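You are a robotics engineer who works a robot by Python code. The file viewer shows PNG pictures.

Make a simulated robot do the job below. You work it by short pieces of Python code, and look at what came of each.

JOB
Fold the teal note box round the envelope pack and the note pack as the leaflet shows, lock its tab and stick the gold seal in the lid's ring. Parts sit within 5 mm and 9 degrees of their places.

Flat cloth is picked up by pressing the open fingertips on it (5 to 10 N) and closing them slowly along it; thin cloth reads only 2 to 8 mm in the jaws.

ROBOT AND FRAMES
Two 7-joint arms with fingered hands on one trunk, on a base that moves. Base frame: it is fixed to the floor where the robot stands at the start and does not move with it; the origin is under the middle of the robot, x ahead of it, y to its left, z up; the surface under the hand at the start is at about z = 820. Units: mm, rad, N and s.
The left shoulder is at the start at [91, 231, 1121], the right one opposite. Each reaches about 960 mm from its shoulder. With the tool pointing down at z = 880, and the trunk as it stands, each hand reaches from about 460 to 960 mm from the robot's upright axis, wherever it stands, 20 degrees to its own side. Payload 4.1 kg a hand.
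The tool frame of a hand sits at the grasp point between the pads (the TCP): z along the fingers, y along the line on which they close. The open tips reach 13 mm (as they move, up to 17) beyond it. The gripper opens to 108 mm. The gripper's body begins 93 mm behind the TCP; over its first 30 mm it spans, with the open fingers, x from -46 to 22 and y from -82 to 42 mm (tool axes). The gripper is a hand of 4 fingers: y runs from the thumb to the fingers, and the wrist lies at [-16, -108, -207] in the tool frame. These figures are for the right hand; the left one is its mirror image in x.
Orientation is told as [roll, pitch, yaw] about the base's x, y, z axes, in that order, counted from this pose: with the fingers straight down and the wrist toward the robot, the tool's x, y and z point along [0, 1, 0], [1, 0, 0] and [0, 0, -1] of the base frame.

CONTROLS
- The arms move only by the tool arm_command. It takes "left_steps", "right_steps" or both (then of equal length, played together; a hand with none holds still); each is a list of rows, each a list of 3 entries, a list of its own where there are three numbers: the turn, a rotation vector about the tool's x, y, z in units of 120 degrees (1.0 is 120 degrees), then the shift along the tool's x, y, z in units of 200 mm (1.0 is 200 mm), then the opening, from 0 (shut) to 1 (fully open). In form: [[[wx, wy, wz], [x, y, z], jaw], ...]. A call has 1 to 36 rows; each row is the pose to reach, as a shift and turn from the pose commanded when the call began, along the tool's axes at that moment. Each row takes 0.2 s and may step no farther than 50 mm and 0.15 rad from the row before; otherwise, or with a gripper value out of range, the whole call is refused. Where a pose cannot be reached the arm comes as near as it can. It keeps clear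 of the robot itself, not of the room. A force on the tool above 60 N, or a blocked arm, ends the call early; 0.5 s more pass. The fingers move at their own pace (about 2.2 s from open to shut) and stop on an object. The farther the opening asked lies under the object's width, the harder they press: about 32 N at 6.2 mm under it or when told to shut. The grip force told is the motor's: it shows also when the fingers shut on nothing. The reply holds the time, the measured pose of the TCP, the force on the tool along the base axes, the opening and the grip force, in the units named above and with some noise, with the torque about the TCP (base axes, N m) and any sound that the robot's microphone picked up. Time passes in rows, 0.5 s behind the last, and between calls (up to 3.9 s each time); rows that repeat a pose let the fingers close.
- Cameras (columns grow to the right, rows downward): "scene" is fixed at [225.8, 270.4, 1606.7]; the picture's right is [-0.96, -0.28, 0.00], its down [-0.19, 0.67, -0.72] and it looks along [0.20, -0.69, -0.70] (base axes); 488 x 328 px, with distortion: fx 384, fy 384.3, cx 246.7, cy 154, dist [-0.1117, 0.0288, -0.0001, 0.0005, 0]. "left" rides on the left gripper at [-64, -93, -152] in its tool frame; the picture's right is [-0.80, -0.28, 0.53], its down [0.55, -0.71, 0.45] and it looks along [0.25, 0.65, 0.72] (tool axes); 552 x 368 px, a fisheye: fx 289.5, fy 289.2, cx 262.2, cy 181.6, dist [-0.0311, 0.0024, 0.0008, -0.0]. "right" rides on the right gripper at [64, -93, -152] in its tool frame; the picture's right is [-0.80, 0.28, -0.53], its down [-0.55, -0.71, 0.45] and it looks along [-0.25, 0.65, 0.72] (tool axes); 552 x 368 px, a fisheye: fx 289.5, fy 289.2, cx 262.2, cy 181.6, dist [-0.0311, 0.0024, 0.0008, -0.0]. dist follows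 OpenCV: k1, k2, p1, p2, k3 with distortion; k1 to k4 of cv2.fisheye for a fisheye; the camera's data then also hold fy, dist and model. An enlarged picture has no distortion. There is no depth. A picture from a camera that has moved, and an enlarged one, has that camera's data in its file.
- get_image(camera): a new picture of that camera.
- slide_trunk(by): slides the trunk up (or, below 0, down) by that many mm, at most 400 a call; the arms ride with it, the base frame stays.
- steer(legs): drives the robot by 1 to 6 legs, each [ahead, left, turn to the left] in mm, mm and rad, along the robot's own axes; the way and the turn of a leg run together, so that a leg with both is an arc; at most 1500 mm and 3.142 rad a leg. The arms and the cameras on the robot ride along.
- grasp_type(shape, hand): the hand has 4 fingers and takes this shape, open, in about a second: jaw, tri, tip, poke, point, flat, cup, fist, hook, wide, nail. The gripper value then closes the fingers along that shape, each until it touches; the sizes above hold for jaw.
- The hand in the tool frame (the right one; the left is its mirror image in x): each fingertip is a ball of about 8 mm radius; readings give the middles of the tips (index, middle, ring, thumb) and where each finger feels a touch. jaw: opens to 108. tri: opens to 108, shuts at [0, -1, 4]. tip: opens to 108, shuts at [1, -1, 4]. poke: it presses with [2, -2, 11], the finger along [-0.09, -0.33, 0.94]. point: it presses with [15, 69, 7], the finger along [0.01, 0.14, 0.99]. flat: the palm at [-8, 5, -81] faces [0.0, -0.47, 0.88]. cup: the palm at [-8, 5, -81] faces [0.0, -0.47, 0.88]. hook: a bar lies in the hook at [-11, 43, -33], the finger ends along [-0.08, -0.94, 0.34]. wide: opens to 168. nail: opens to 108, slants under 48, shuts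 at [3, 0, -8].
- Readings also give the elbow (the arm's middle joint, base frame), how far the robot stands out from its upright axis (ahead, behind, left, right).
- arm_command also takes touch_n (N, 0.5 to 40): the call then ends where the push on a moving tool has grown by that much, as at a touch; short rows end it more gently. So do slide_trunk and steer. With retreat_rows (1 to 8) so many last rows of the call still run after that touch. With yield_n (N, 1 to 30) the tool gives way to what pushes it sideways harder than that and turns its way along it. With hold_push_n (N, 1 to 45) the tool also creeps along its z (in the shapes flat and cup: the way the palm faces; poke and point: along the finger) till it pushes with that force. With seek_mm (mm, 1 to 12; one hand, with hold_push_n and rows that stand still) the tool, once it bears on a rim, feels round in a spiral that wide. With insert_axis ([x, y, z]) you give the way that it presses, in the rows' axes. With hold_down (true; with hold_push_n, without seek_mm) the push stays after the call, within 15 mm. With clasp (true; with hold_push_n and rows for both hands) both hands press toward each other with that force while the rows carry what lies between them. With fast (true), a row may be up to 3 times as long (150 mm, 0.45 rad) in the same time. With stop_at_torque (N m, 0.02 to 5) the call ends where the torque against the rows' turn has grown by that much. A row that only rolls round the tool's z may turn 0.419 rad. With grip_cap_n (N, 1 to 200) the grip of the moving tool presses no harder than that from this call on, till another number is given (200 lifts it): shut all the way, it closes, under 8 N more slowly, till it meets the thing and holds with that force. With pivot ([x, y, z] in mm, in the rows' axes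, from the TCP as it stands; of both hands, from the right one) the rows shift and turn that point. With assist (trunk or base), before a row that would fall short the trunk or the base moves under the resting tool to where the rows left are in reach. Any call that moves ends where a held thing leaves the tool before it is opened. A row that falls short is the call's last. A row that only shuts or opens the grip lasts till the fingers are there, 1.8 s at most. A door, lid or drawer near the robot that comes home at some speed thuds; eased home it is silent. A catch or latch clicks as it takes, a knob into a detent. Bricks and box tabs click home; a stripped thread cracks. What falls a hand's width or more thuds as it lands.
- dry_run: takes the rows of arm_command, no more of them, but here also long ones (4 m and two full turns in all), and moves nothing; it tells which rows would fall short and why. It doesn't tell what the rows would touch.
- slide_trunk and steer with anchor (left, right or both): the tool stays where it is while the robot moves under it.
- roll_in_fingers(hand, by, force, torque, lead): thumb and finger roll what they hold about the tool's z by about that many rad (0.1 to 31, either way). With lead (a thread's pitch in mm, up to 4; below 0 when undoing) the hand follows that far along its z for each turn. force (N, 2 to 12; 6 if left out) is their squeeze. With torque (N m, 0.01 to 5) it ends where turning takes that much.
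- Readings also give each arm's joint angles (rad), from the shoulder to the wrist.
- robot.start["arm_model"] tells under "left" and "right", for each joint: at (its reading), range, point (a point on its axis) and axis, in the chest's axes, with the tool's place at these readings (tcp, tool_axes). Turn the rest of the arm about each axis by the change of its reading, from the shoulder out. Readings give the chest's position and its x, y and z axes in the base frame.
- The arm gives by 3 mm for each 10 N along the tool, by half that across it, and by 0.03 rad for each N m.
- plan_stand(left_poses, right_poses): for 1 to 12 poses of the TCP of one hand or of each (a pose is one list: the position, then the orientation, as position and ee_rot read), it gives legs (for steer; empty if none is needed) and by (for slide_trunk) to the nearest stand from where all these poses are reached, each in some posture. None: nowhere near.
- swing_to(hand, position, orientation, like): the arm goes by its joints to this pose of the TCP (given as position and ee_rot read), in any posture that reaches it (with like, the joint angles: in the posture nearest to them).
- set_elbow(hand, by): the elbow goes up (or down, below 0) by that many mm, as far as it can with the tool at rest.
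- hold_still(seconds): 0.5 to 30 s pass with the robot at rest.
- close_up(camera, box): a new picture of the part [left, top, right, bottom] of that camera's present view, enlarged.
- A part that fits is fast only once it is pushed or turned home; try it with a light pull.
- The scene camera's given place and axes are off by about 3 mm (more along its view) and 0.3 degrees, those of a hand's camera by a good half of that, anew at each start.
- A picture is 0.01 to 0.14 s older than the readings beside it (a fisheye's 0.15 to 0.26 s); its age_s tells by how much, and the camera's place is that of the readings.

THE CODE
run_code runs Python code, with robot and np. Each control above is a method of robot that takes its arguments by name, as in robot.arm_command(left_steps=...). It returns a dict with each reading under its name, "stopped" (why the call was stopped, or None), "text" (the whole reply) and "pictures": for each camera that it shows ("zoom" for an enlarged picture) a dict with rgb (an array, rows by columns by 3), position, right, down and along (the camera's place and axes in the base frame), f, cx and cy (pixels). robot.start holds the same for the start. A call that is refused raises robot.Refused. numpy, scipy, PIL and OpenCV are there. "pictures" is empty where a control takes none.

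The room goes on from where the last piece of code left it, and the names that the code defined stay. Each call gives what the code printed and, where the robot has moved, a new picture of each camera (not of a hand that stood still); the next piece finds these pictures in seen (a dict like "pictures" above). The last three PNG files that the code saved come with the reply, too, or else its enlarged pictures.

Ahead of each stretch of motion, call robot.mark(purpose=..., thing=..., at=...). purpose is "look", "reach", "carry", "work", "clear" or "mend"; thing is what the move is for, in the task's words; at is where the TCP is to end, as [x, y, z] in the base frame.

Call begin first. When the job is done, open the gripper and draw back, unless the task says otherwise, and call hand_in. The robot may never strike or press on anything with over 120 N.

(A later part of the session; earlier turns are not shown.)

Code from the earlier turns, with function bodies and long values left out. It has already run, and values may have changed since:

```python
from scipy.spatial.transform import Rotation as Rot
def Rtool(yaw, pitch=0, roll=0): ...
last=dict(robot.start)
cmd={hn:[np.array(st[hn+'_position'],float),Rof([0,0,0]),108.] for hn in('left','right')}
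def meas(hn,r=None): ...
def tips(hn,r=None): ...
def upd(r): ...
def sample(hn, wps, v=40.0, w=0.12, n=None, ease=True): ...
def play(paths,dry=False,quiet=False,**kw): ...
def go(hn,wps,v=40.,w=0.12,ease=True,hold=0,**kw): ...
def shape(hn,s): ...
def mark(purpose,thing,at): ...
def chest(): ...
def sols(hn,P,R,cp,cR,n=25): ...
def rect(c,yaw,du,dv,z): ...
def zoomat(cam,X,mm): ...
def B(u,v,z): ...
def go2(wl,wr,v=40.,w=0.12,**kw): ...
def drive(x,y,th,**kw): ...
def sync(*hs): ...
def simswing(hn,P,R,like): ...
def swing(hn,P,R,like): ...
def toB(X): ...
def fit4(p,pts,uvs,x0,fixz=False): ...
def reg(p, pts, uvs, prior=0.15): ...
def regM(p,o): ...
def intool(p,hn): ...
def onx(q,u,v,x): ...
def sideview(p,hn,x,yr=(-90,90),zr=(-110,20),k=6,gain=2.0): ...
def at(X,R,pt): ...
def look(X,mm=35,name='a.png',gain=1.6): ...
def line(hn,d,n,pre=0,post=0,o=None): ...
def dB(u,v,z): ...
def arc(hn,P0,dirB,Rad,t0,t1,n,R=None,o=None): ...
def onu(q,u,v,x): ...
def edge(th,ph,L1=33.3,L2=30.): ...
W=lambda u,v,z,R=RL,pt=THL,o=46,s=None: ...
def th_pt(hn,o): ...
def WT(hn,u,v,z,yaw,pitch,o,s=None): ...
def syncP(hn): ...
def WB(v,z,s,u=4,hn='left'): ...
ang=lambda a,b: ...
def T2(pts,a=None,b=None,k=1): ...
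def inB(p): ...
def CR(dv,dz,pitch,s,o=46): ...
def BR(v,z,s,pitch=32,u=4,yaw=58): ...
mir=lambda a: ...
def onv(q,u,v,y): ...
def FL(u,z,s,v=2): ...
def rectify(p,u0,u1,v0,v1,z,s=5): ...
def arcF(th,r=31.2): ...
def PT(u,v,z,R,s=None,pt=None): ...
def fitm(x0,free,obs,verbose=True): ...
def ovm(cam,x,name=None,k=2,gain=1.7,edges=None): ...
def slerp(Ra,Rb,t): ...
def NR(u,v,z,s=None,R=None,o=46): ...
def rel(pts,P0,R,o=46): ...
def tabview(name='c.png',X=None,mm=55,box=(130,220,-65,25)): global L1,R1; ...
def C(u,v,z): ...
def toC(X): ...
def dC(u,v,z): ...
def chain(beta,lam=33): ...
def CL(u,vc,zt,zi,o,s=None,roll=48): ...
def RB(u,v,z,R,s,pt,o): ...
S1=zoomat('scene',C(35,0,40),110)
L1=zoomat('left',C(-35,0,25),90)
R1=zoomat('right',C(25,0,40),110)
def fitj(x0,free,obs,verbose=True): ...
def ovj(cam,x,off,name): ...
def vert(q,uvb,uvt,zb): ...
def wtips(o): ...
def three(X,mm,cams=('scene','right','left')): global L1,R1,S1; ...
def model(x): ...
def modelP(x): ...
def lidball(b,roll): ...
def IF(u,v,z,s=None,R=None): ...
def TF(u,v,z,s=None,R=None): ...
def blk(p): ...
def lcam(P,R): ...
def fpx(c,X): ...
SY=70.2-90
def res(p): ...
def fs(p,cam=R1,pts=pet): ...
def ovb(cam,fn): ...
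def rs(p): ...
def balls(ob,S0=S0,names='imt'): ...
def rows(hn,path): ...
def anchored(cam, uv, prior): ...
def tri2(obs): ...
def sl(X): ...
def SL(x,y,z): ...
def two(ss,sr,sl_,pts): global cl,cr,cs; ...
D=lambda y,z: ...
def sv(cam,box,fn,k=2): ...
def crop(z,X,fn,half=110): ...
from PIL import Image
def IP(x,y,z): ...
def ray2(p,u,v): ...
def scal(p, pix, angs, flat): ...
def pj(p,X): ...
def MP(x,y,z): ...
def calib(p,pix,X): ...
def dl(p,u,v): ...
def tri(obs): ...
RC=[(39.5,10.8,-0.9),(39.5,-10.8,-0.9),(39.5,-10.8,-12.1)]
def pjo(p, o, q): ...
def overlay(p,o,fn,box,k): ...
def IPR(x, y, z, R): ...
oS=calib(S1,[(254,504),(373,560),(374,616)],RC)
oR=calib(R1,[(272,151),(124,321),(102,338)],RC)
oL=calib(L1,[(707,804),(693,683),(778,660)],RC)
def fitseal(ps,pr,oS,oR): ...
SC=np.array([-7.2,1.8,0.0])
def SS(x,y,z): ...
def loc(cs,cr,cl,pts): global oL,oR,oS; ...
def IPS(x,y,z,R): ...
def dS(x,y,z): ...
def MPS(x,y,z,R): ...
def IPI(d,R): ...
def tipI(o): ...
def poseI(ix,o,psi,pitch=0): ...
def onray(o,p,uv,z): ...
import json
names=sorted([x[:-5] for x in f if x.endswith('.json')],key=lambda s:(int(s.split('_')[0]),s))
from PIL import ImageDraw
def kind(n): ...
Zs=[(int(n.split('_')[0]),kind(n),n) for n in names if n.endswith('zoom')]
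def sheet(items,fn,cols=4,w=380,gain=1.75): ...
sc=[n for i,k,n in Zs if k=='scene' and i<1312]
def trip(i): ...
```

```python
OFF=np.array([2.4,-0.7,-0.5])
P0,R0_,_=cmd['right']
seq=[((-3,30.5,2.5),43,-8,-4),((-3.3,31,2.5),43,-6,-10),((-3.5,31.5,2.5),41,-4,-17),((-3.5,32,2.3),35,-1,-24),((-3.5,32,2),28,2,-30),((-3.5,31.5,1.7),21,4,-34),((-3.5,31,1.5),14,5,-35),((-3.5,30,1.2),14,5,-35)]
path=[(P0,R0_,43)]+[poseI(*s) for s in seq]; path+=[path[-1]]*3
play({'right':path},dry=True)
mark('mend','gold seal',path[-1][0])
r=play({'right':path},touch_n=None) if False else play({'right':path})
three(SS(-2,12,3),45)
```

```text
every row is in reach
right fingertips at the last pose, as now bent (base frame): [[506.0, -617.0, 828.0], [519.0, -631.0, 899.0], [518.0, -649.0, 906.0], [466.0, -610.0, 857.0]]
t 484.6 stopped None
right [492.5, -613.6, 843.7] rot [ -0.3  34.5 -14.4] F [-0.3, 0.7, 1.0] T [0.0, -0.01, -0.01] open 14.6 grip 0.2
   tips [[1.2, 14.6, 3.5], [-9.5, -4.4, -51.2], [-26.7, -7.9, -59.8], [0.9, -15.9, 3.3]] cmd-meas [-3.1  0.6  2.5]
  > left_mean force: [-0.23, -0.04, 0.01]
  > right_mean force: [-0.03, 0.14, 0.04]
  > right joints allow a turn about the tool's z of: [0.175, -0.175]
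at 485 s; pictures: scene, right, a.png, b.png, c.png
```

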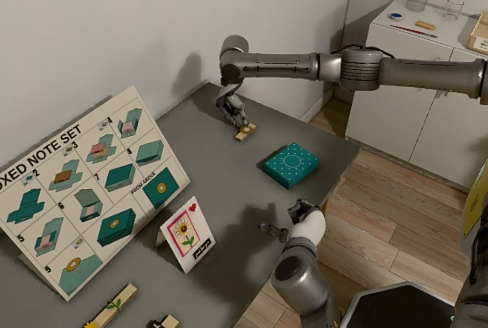

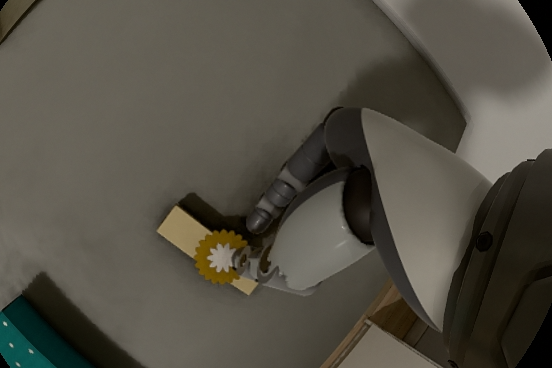

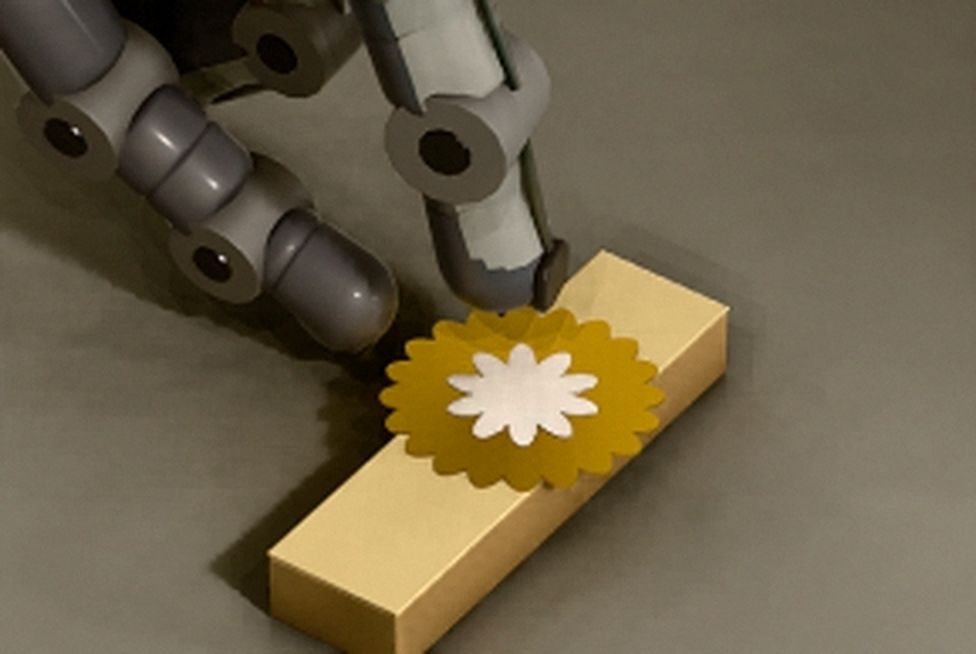

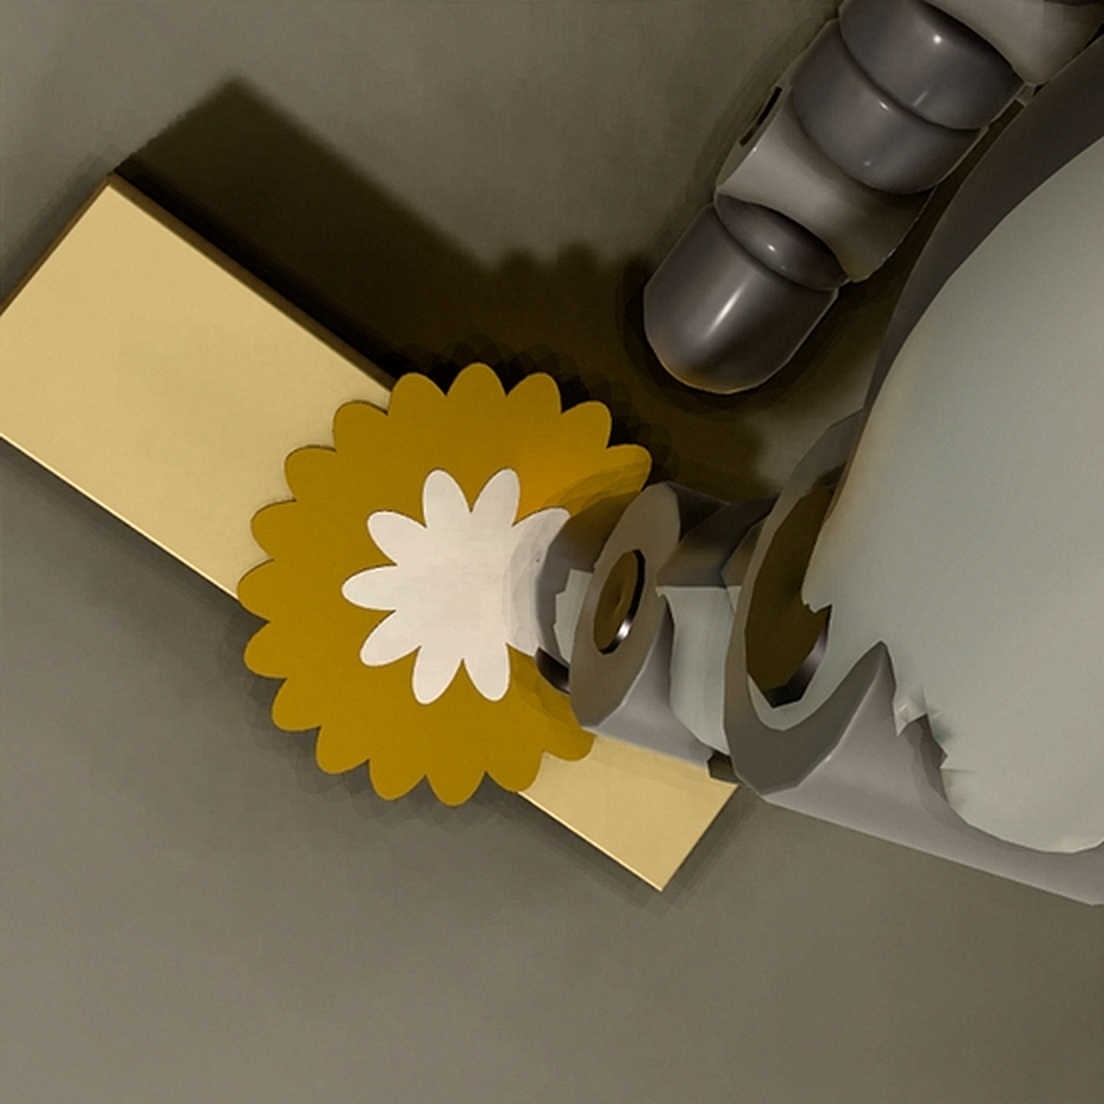

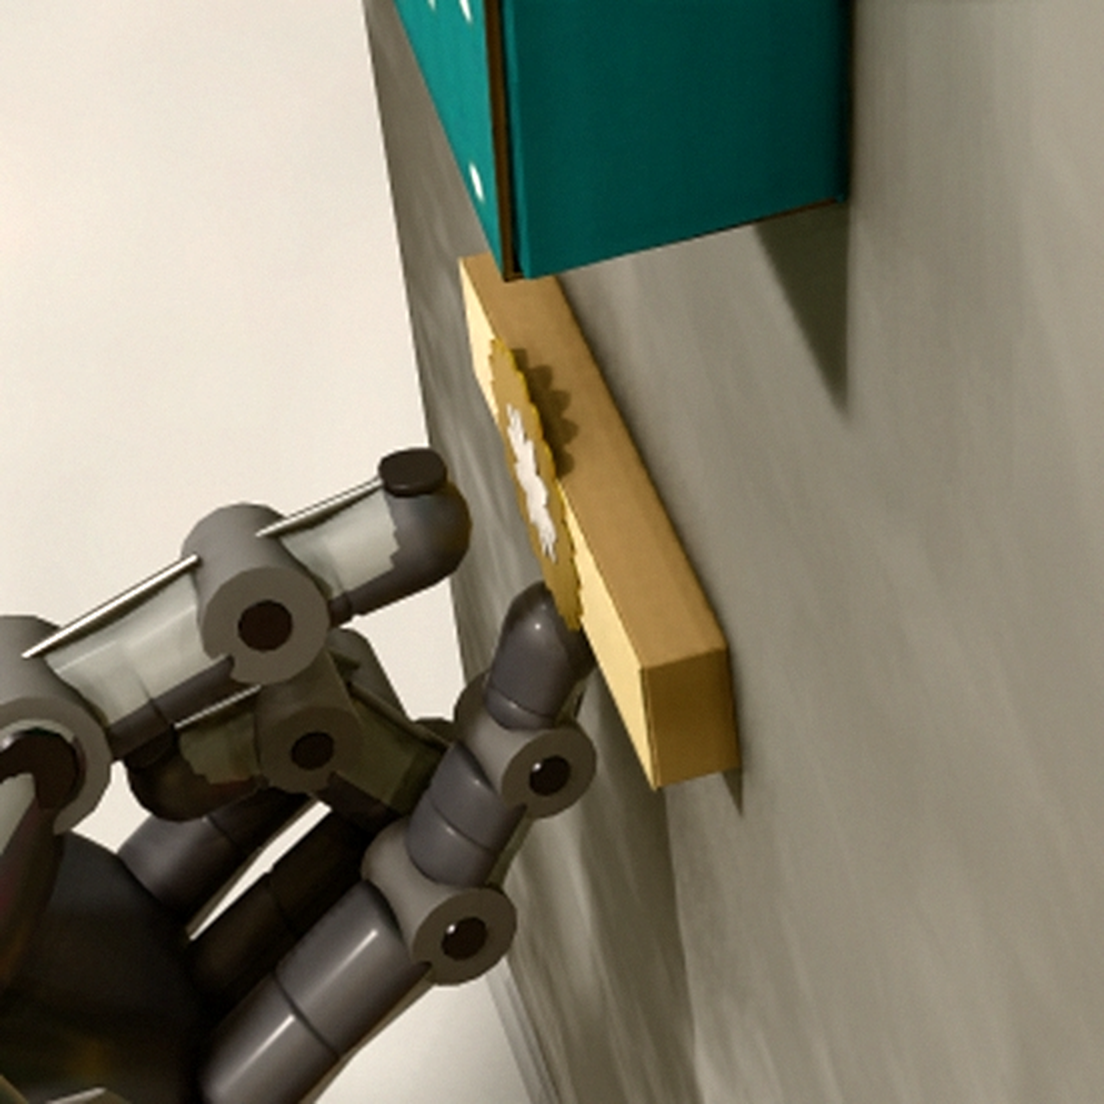

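```python
print(RC,SC)
def loc2(cS,cR,cL,pts):
    global oS,oR,oL
    K={'ft':RC[0],'nt':RC[1],'nb':RC[2],'c':(SC[0],SC[1],0),'wnt':(-RC[1][0],RC[1][1],RC[1][2]),'wft':(-RC[0][0],RC[0][1],RC[0][2])}
    oS,oR,oL=[calib(p,list(c.values()),[K[k] for k in c]) for p,c in ((S1,cS),(R1,cR),(L1,cL))]
    out={}
    for k,(a,b,c_) in pts.items():
        obs=[(o,dl(p,*uv)) for o,p,uv in ((oS,S1,a),(oR,R1,b),(oL,L1,c_)) if uv is not None]
        X,e=tri(obs); out[k]=X-SC; print(k,'seal',np.round(X-SC,1),'err',round(e,2))
    P,R=meas('right')
    for t in (last['right_fingertips'][0],last['right_fingertips'][3]): print(' fk',np.round(sl(P+R@np.array(t))-SC,1))
    return out
o=loc2({'ft':(268,553),'nt':(397,614),'c':(522,395),'wnt':(728,308)},{'ft':(108,181),'c':(470,585),'wnt':(662,891)},{'ft':(655,790),'nt':(640,669),'nb':(725,647)},
 {'index':((347,302),(722,318),(548,632)),'thumb':((495,255),(612,585),(415,530)),'c':((522,395),(470,585),(530,480))})
```

```text
[(39.5, 10.8, -0.9), (39.5, -10.8, -0.9), (39.5, -10.8, -12.1)] [-7.2  1.8  0. ]
index seal [-3.1 31.9 -0.6] err 0.92
thumb seal [-5.2  8.6 16.2] err 0.75
c seal [ 0.1 -0.4 -0.1] err 0.37
 fk [-5.1 34.6  0.5]
 fk [-7.8  9.8 18. ]
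at 485 s; pictures: none, as the robot has not moved
```

```python
seq=[(-3.8,28,-0.3),(-3.8,25.5,-1.0),(-3.8,23.3,-1.0),(-3.7,21.8,0),(-3.6,20.3,1.0),(-3.5,18.6,1.7),(-3.4,17.2,2.1)]
path=[poseI(s,14,5,-35) for s in seq]; path+=[path[-1]]*2
mark('reach','gold seal',path[-1][0])
r=play({'right':path})
three(SS(-2,10,3),45)
```

```text
t 486.7 stopped None
right [478.3, -609.1, 846.3] rot [ -0.3  34.3 -14.5] F [5.1, -1.9, 1.3] T [0.02, -0.04, 0.0] open 13.4 grip 0.1
   tips [[-0.1, 15.5, 5.4], [-9.5, -4.4, -51.2], [-26.7, -7.9, -59.8], [0.9, -15.9, 3.3]] cmd-meas [-0.9  0.6  0.8]
  > left_mean force: [-0.05, 0.24, -0.19]
  > right_mean force: [3.78, -0.3, 2.03]
  > right_touch: [[-3.3, 11.4, 7.1], -, -, -]
  > right joints allow a turn about the tool's z of: [0.524, -0.524]
at 487 s; pictures: scene, right, a.png, b.png, c.png
```

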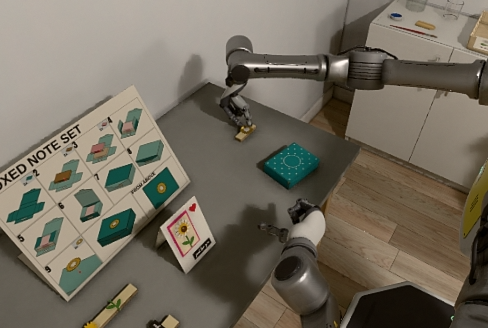

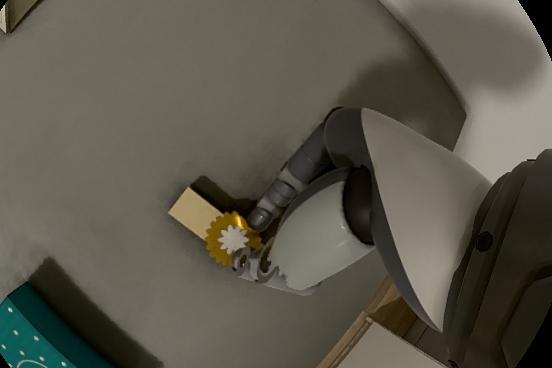

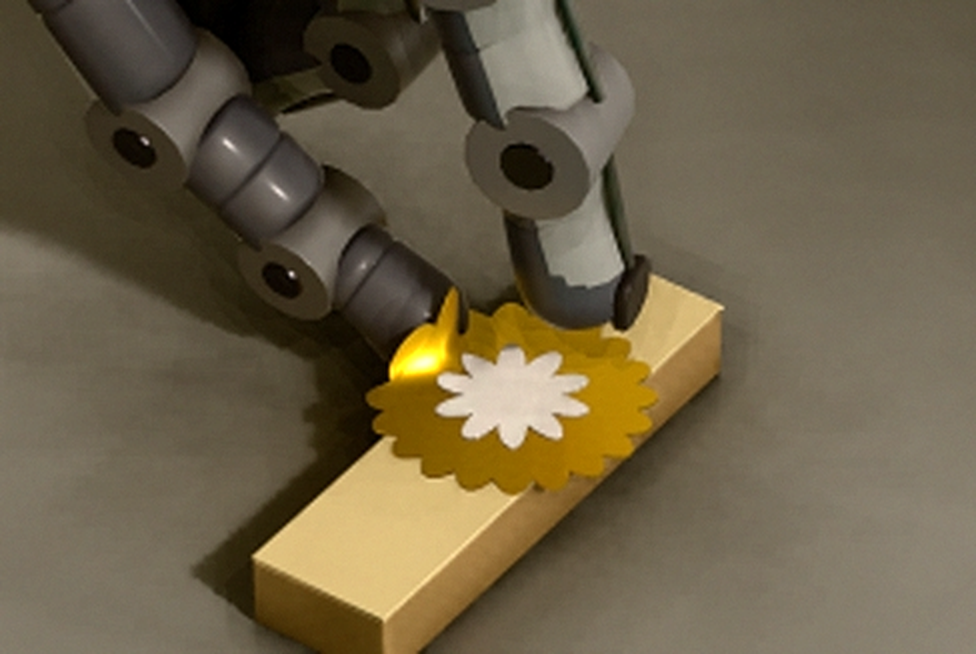

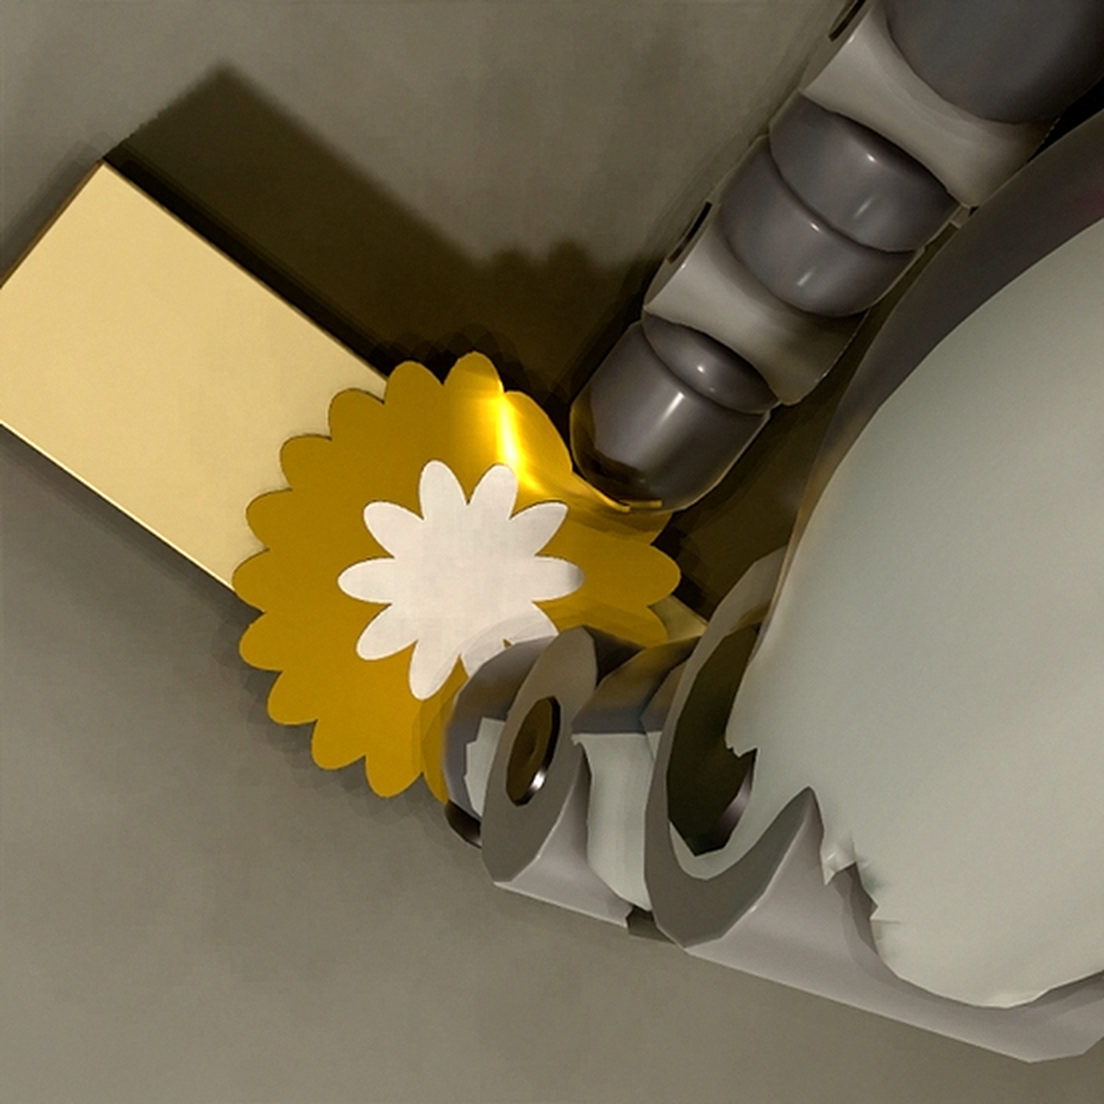

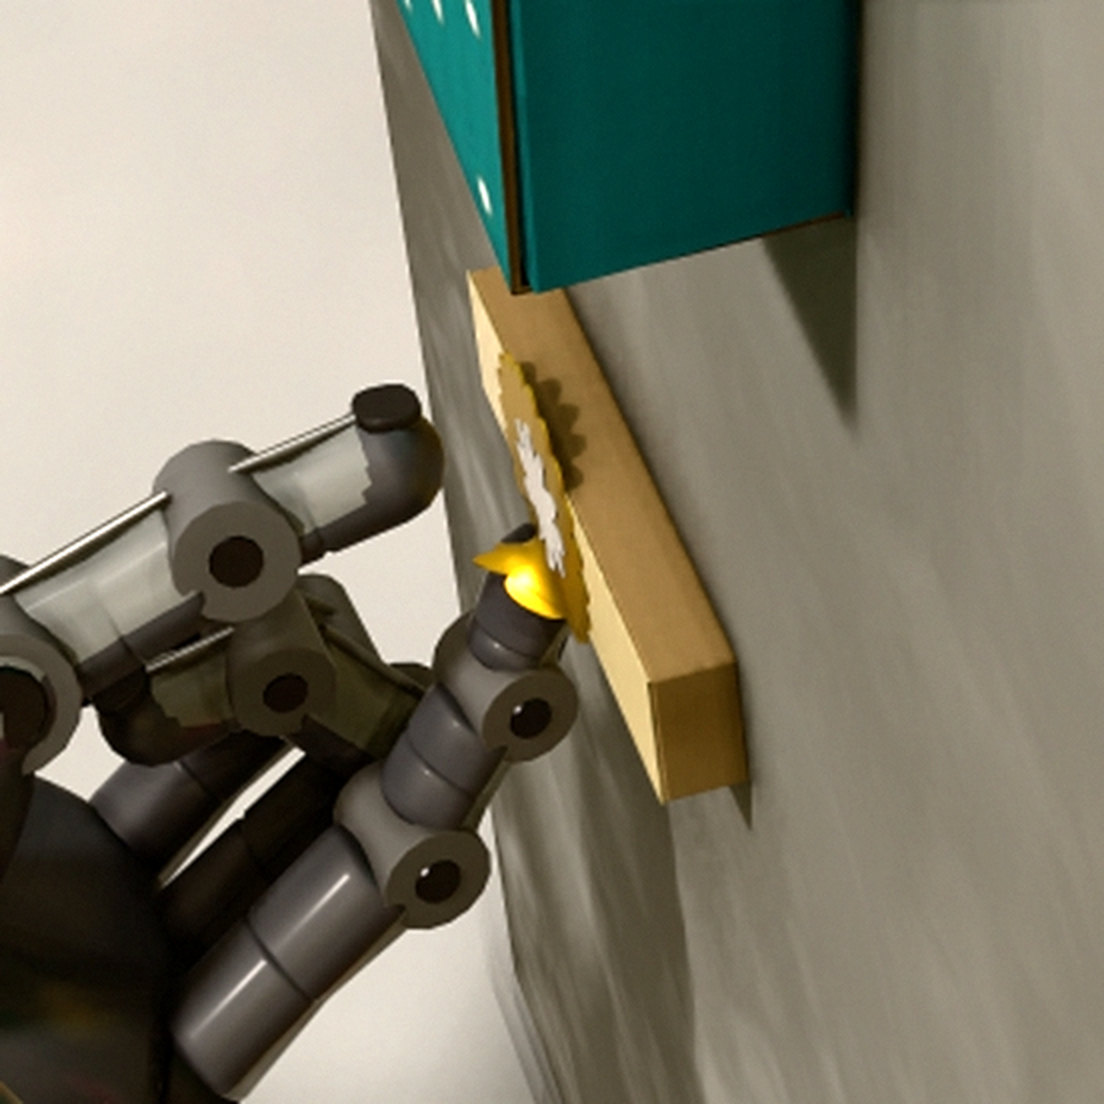

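```python
o=loc2({'ft':(253,559),'nt':(383,621),'c':(512,397),'wnt':(723,308)},{'ft':(103,163),'c':(461,579)},{'ft':(664,804),'nt':(648,683),'nb':(735,660)},
 {'index':((420,318),(652,433),(527,580)),'thumb':((575,272),(522,735),(388,465)),'tipA':((452,287),(630,511),(474,560)),'tipB':((452,287),(661,503),(474,560)),'t71':((415,330),(560,445),(508,580))})
for a in range(35,165,18):
    X=(SC[0]+20*np.cos(np.radians(a)),SC[1]+20*np.sin(np.radians(a)),0)
    print(a,np.round(pjo(S1,oS,X)),np.round(pjo(R1,oR,X)),np.round(pjo(L1,oL,X)))
for n,bx in (('a',(340,240,620,450)),('c',(440,480,640,680)),('b',(420,320,760,640))):
    im=Image.open(n+'.png').crop(bx); im.resize((im.width*3,im.height*3),Image.BICUBIC).save('z'+n+'.png')
```

```text
index seal [-4.9 19.5  1.8] err 0.93
thumb seal [-6.6 -5.7 19.2] err 0.63
tipA seal [-5.1 13.5  9.3] err 0.35
tipB seal [-6.9 15.2  8.4] err 1.09
t71 seal [ 1.6 13.9  5.9] err 1.43
 fk [-7.1 19.6  1.1]
 fk [-8.3 -5.1 20.5]
35 [373. 426.] [401. 361.] [585. 645.]
53 [365. 396.] [472. 350.] [578. 646.]
71 [372. 367.] [540. 361.] [568. 632.]
89 [392. 340.] [600. 393.] [555. 605.]
107 [424. 319.] [646. 442.] [541. 568.]
125 [464. 305.] [674. 503.] [527. 526.]
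143 [509. 300.] [682. 571.] [515. 481.]
161 [554. 304.] [669. 640.] [505. 438.]
at 487 s; pictures: za.png, zc.png, zb.png
```

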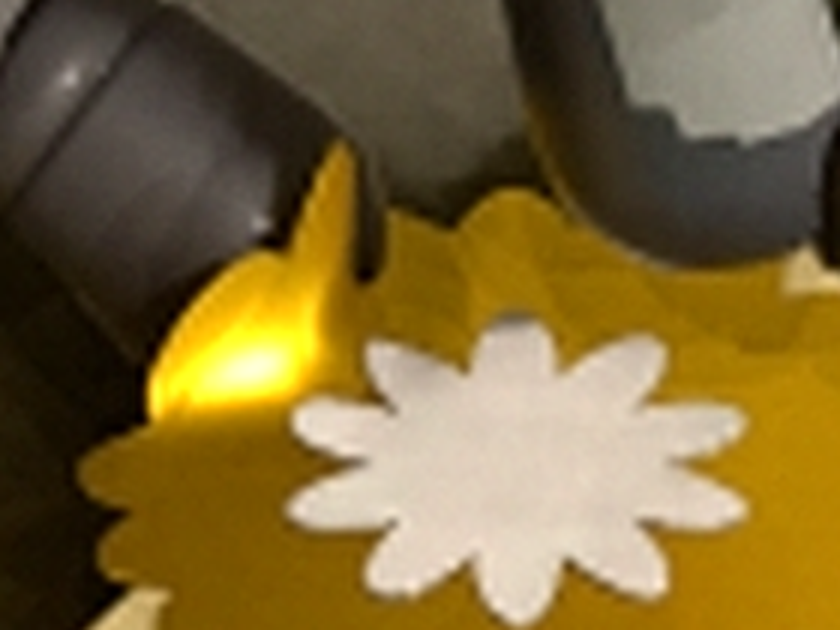

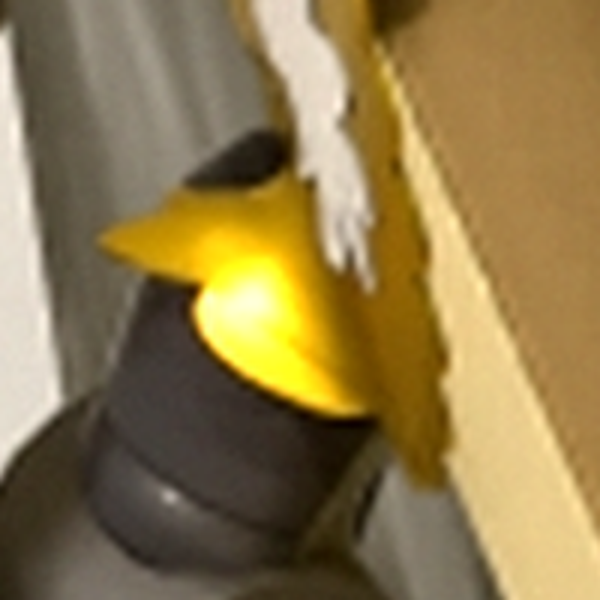

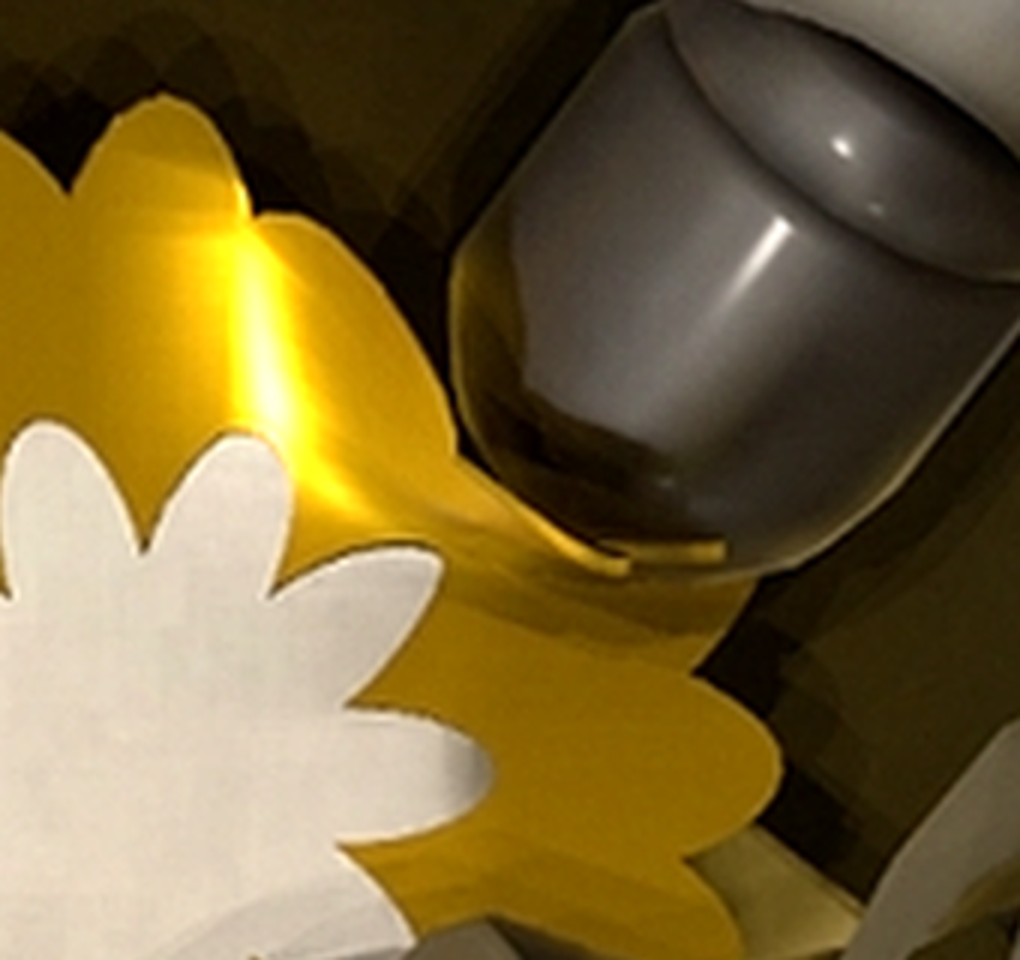

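```python
COR=np.array([2.1,-1.1,-0.9])
def estI(i=0):
    P,R=meas('right'); return sl(P+R@np.array(last['right_fingertips'][i]))-SC+COR
OFF=np.array([2.3,0.5,-1.8])
seq=[((-4.3,23.5,1.8),6),((-2.5,27,1.2),11),((0,29.5,0.3),18),((3,30.3,-0.6),25),((6,29.8,-1.4),31),((7.8,28.8,-1.8),35),((8.2,28.3,-2.0),36)]
path=[poseI(s,14,ps,-35) for s,ps in seq]; path+=[path[-1]]*2
play({'right':path},dry=True)
mark('reach','gold seal',path[-1][0])
r=play({'right':path})
print(estI(),estI(3))
three(SS(0,10,3),45)
```

```text
right hand would fall short: row 5, 6, 7, 8 (row 5: the arm is stretched; short by 4.0 mm and 0.105 rad; the last pose is in reach with the trunk moved by -50.0 mm; with assist the robot looks for a place from which the rows are in reach)
right fingertips at the last pose, as now bent (base frame): [[500.0, -604.0, 830.0], [518.0, -608.0, 887.0], [524.0, -624.0, 897.0], [476.0, -611.0, 850.0]]
t 488.4 stopped None
right [490.3, -611.4, 844.0] rot [-0.5 34.5  5. ] F [0.1, 1.2, 0.4] T [0.01, 0.0, -0.02] open 13.3 grip 0.0
   tips [[0.1, 15.2, 4.0], [-9.5, -4.4, -51.2], [-26.7, -7.9, -59.8], [0.9, -15.9, 3.3]] cmd-meas [1.  5.6 0.3]
  > right_touch: [[-0.4, 8.1, 4.4], -, -, -]
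  > right hand out of reach, approached as far as the arm can: row 5 (row 5: the arm is stretched; short by 4.0 mm and 0.105 rad)
  > right joints allow a turn about the tool's z of: [0.698, 0.0]
[ 0.5 30.1 -0.8] [-9.3  6.9 17.4]
at 488 s; pictures: scene, right, a.png, b.png, c.png
```

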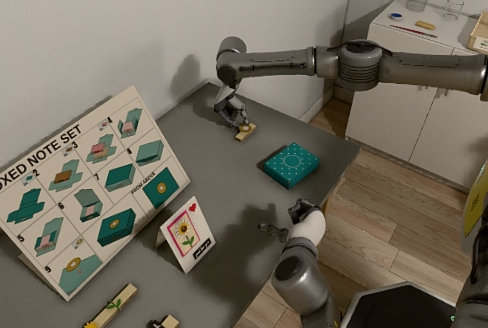

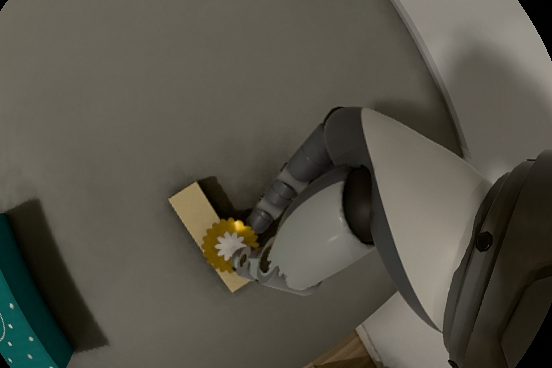

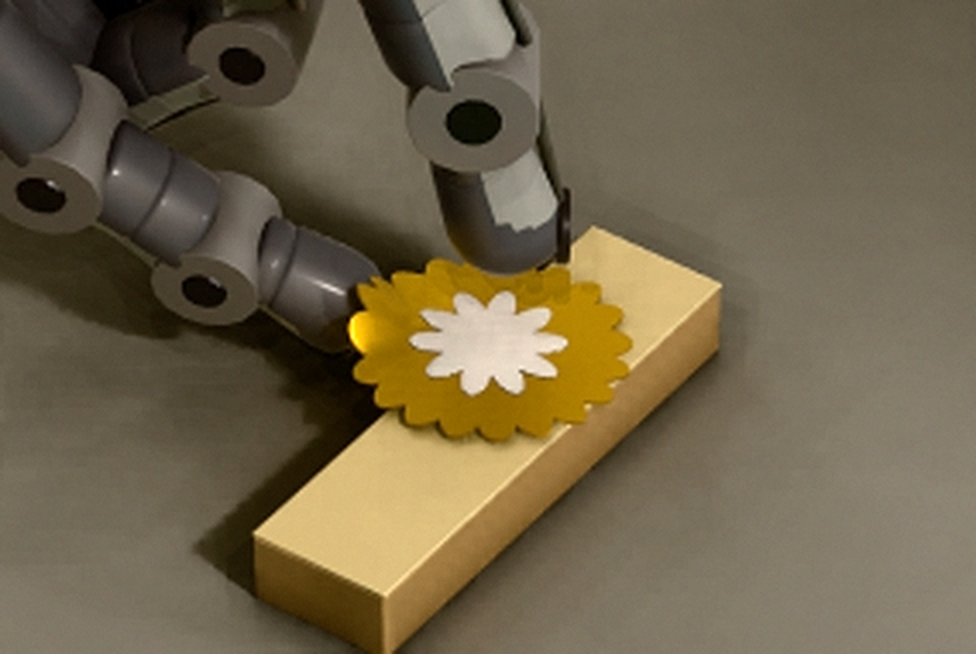

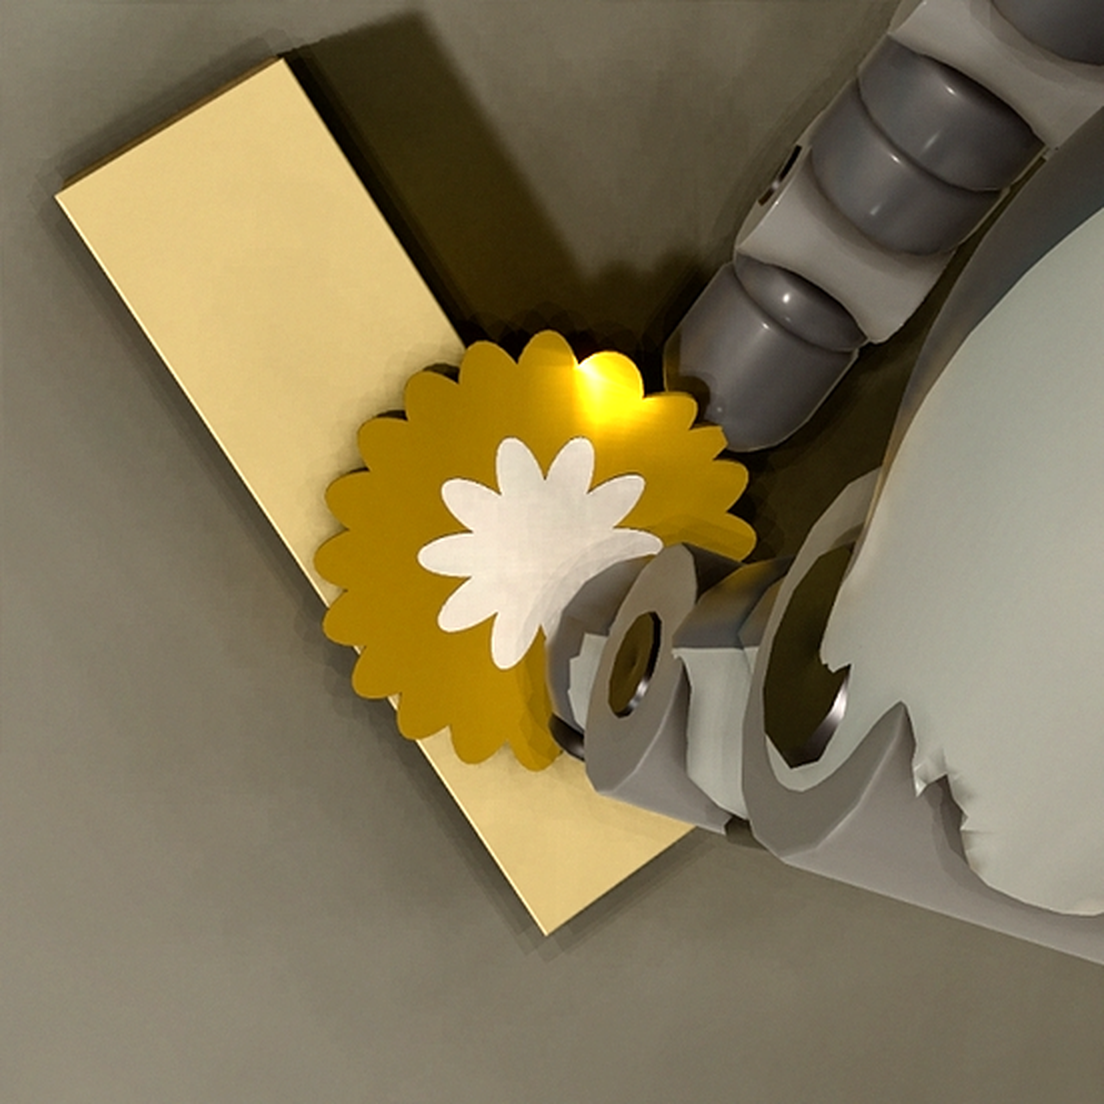

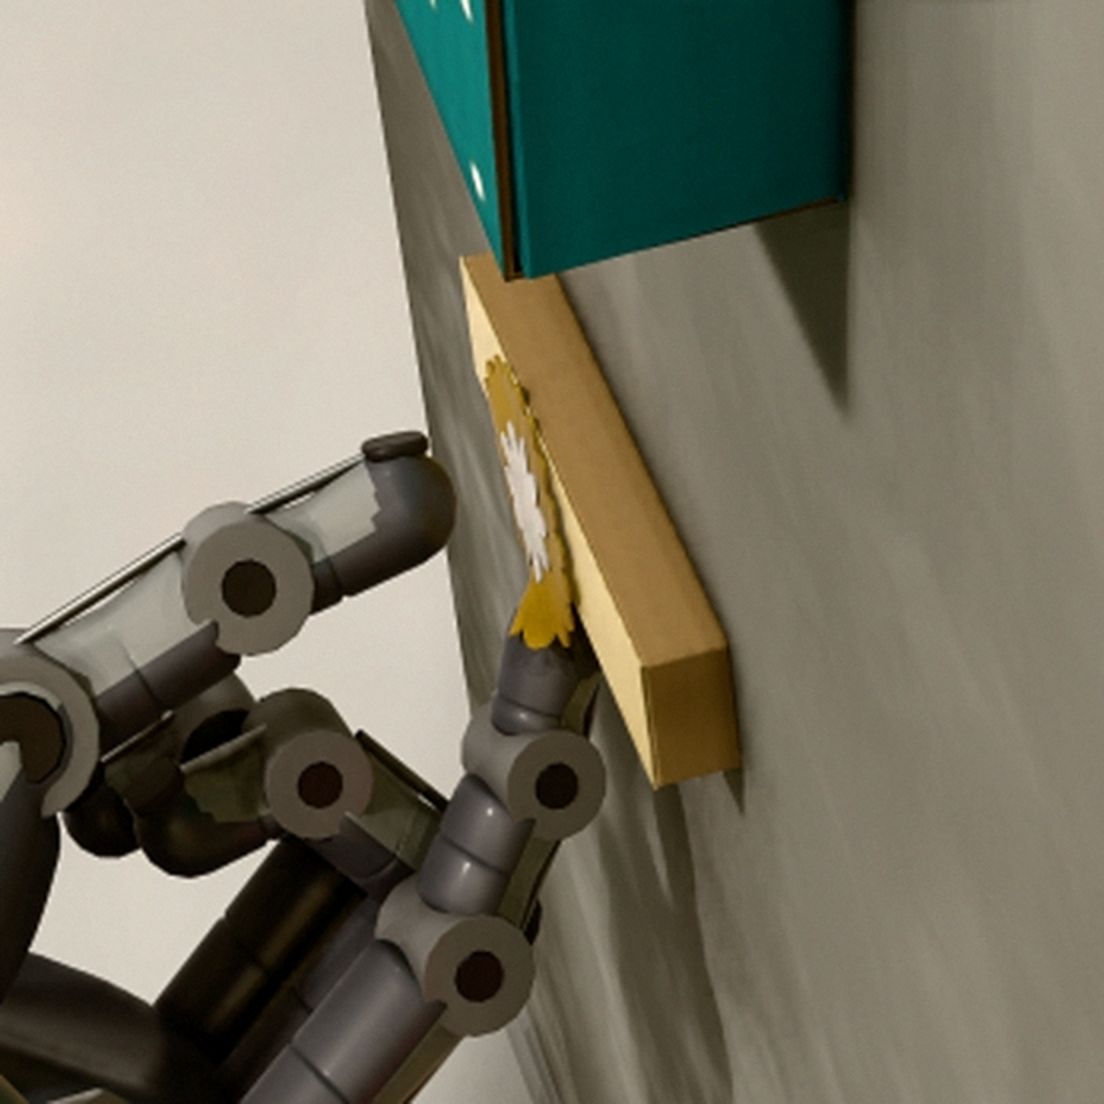

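```python
print(r['text'])
print(robot.dry_run(right_steps=[[[0,0,0],[0,0,0],14/108]])['text'])
P,R=meas('right'); print('meas tips',[np.round(P+R@np.array(t),1) for t in last['right_fingertips']])
print('row5 tips',[np.round(path[4][0]+path[4][1]@np.array(t),1) for t in last['right_fingertips']])
print('last tips',[np.round(path[-1][0]+path[-1][1]@np.array(t),1) for t in last['right_fingertips']])
o=loc2({'ft':(254,534),'nt':(385,597),'wnt':(721,284),'wft':(593,226)},{'ft':(283,57),'nt':(56,195),'wnt':(547,937)},{'ft':(656,789),'nt':(640,668),'nb':(726,646)},
 {'index':((338,303),(740,375),(545,655)),'thumb':((502,218),(622,650),(400,510)),'c':((489,342),(543,553),(523,500))})
```

```text
time_s: 488.4
left_position: [281.0, -249.6, 915.1]
left_ee_rot: [1.099, -0.08, -2.278]
left_ft_force: [0.7, 0.1, -0.2]
left_torque: [0.0, 0.01, 0.0]
left_opening: 103.8
left_grip_force: 0.0
left_shape: tip
left_fingertips: [[-0.7, 57.7, 3.4], [10.6, -3.2, -51.3], [26.9, -8.1, -59.9], [6.9, -58.9, 3.3]]
left_joint angles: [0.241, 1.447, -0.922, 2.402, 0.031, 0.056, -0.302]
left_elbow: [97.2, 256.5, 1094.8]
right_position: [490.3, -611.4, 844.0]
right_ee_rot: [-0.008, 0.602, 0.087]
right_ft_force: [0.1, 1.2, 0.4]
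right_torque: [0.01, 0.0, -0.02]
right_opening: 13.3
right_grip_force: 0.0
right_shape: tip
right_fingertips: [[0.1, 15.2, 4.0], [-9.5, -4.4, -51.2], [-26.7, -7.9, -59.8], [0.9, -15.9, 3.3]]
right_touch: [[-0.4, 8.1, 4.4], -, -, -]
right_joint angles: [1.461, 0.166, -1.283, 0.372, 1.504, -1.391, 0.077]
right_elbow: [179.4, -581.7, 1122.9]
right hand out of reach, approached as far as the arm can: row 5 (row 5: the arm is stretched; short by 4.0 mm and 0.105 rad)
right joints allow a turn about the tool's z of: [0.698, 0.0]
trunk travel left (down, up): [-664.0, 276.0]
robot x, y, heading: [-218.3, -285.7, -0.297]
stands out: [869.0, 289.0, 686.0, 309.0]
chest position: [-212.7, -286.0, 1160.3]
chest axes: [[0.9547, -0.2977, -0.0039], [0.2977, 0.9547, -0.0017], [0.0042, 0.0005, 1.0]]
every row is in reach
right fingertips at the last pose, as now bent (base frame): [[497.0, -610.0, 831.0], [514.0, -617.0, 888.0], [517.0, -635.0, 898.0], [473.0, -612.0, 850.0]]
meas tips [array([ 500.5, -610.4,  832.1]), array([ 516.4, -618.2,  888.8]), array([ 519.9, -635.1,  897.9]), array([ 475.3, -611.8,  850.3])]
row5 tips [array([ 501.6, -605.5,  832.9]), array([ 518.8, -611.9,  889.4]), array([ 524.2, -628.4,  898.4]), array([ 476.9, -609.6,  851.3])]
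last tips [array([ 501. , -602.8,  832.3]), array([ 518.7, -607.7,  888.8]), array([ 525.5, -623.6,  897.8]), array([ 476.7, -609.1,  850.7])]
index seal [ 2.9 28.   1.5] err 1.22
thumb seal [-7.3  6.5 17.8] err 0.82
c seal [-2.   5.1  1. ] err 0.26
 fk [-1.6 31.2  0.1]
 fk [-11.4   8.   18.3]
at 488 s; pictures: scene
```

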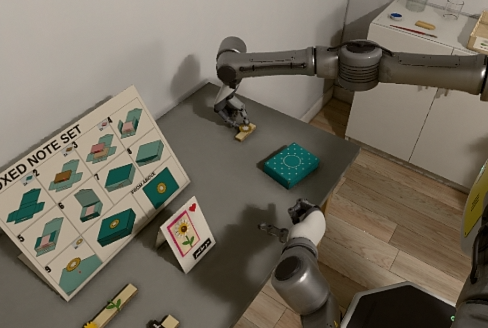

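```python
import re,ast
def drytips(sh):
    t=robot.dry_run(right_steps=[[[0,0,0],[float(x)/200 for x in sh],14/108]])['text']
    return np.array(ast.literal_eval(re.search(r'base frame\): (\[\[.*?\]\])',t).group(1))),t.split('\n')[0]
Pm,Rm=meas('right'); T=np.array(last['right_fingertips'])
rng=np.random.default_rng(0); acc=[]
for i in range(24):
    w=rng.uniform(-1,1,3)+np.array([-2,0,0]); X,t=drytips(Rm.T@w); acc.append(X-w)
    if 'every' not in t: print(t)
X=np.mean(acc,0); print(X)
rot,_=Rot.align_vectors(X-X.mean(0),T-T.mean(0)); Rc=rot.as_matrix(); Pc=X.mean(0)-Rc@T.mean(0)
print('cmd-meas',Pc-Pm,np.degrees(Rot.from_matrix(Rc@Rm.T).as_rotvec()))
# teeth and petals
for k,(a,b) in {'p1':((410,341),(585,437)),'p2':((418,311),(642,478)),'p3':((424,374),(510,438)),'p4':((470,395),(444,483)),'p5':((520,392),(417,557)),'tA':((354,372),(551,331)),'tB':((350,325),(622,354)),'tC':((357,290),(694,400)),'tD':((395,272),(747,470)),'tE':((378,403),(484,341))}.items():
    X_,e=tri([(oS,dl(S1,*a)),(oR,dl(R1,*b))]); v=X_-SC-np.array([-2,5.1,0]); print(k,np.round(v,1),'az',round(np.degrees(np.arctan2(v[1],v[0]))),'r',round(np.hypot(*v[:2]),1),'err',round(e,2))
```

```text
[[ 496.9 -610.   831.3]
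 [ 513.9 -617.2  888.1]
 [ 517.5 -634.8  898. ]
 [ 472.7 -612.4  850.6]]
cmd-meas [-3.1 -0.  -0.2] [-0.2  0.5  1.1]
p1 [7.  8.4 1.8] az 50 r 11.0 err 0.02
p2 [ 1.3 10.9  2.1] az 83 r 11.0 err 0.29
p3 [10.7  3.1  1.2] az 16 r 11.1 err 0.25
p4 [10.1 -3.9  0.4] az -21 r 10.9 err 0.07
p5 [ 6.  -9.2  0.7] az -57 r 11.0 err 0.15
tA [16.7 10.7  1.8] az 33 r 19.9 err 0.05
tB [12.4 14.6  5.3] az 50 r 19.2 err 0.02
tC [ 5.6 18.1  5.3] az 73 r 19.0 err 0.33
tD [-4.  19.1  1.3] az 102 r 19.6 err 0.01
tE [18.8  5.4  0.3] az 16 r 19.5 err 0.1
at 488 s; pictures: scene
```

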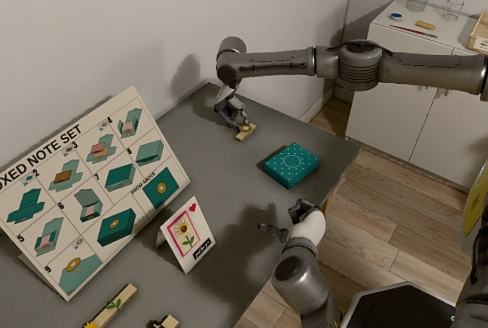

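```python
cmd['right']=[Pc.copy(),Rc.copy(),14]
it=np.array([0.1,15.2,4.0]); I0=Pc+Rc@it
Rn=Rtool(SY+27,-29,0)
path=[]
for a in (0.2,0.45,0.7,0.9,1,1,1,1):
    R_=slerp(Rc,Rn,a); path.append((I0+dS(0.3,1.0,-4.3)*a-R_@it,R_,14))
rr_=play({'right':path},dry=True)
if 'every' in rr_['text']:
    mark('reach','gold seal',path[-1][0]); r=play({'right':path}); three(SS(0,10,3),45)
```

```text
every row is in reach
right fingertips at the last pose, as now bent (base frame): [[498.0, -610.0, 827.0], [509.0, -618.0, 885.0], [512.0, -636.0, 895.0], [472.0, -613.0, 843.0]]
t 490.5 stopped None
right [488.7, -611.2, 839.2] rot [ 0.1 28.8  6.1] F [0.9, -0.4, 2.8] T [-0.01, 0.0, 0.0] open 13.8 grip 0.0
   tips [[1.6, 13.7, 4.1], [-9.5, -4.4, -51.2], [-26.7, -7.9, -59.8], [0.9, -15.9, 3.3]] cmd-meas [-1.7 -0.7 -0.8]
  > left_mean force: [-0.18, -0.17, 0.07]
  > right_mean force: [0.57, 0.1, 1.91]
  > right_touch: [[3.5, 15.4, 12.7], -, -, -]
  > right joints allow a turn about the tool's z of: [1.047, -0.349]
at 490 s; pictures: scene, right, a.png, b.png, c.png
```

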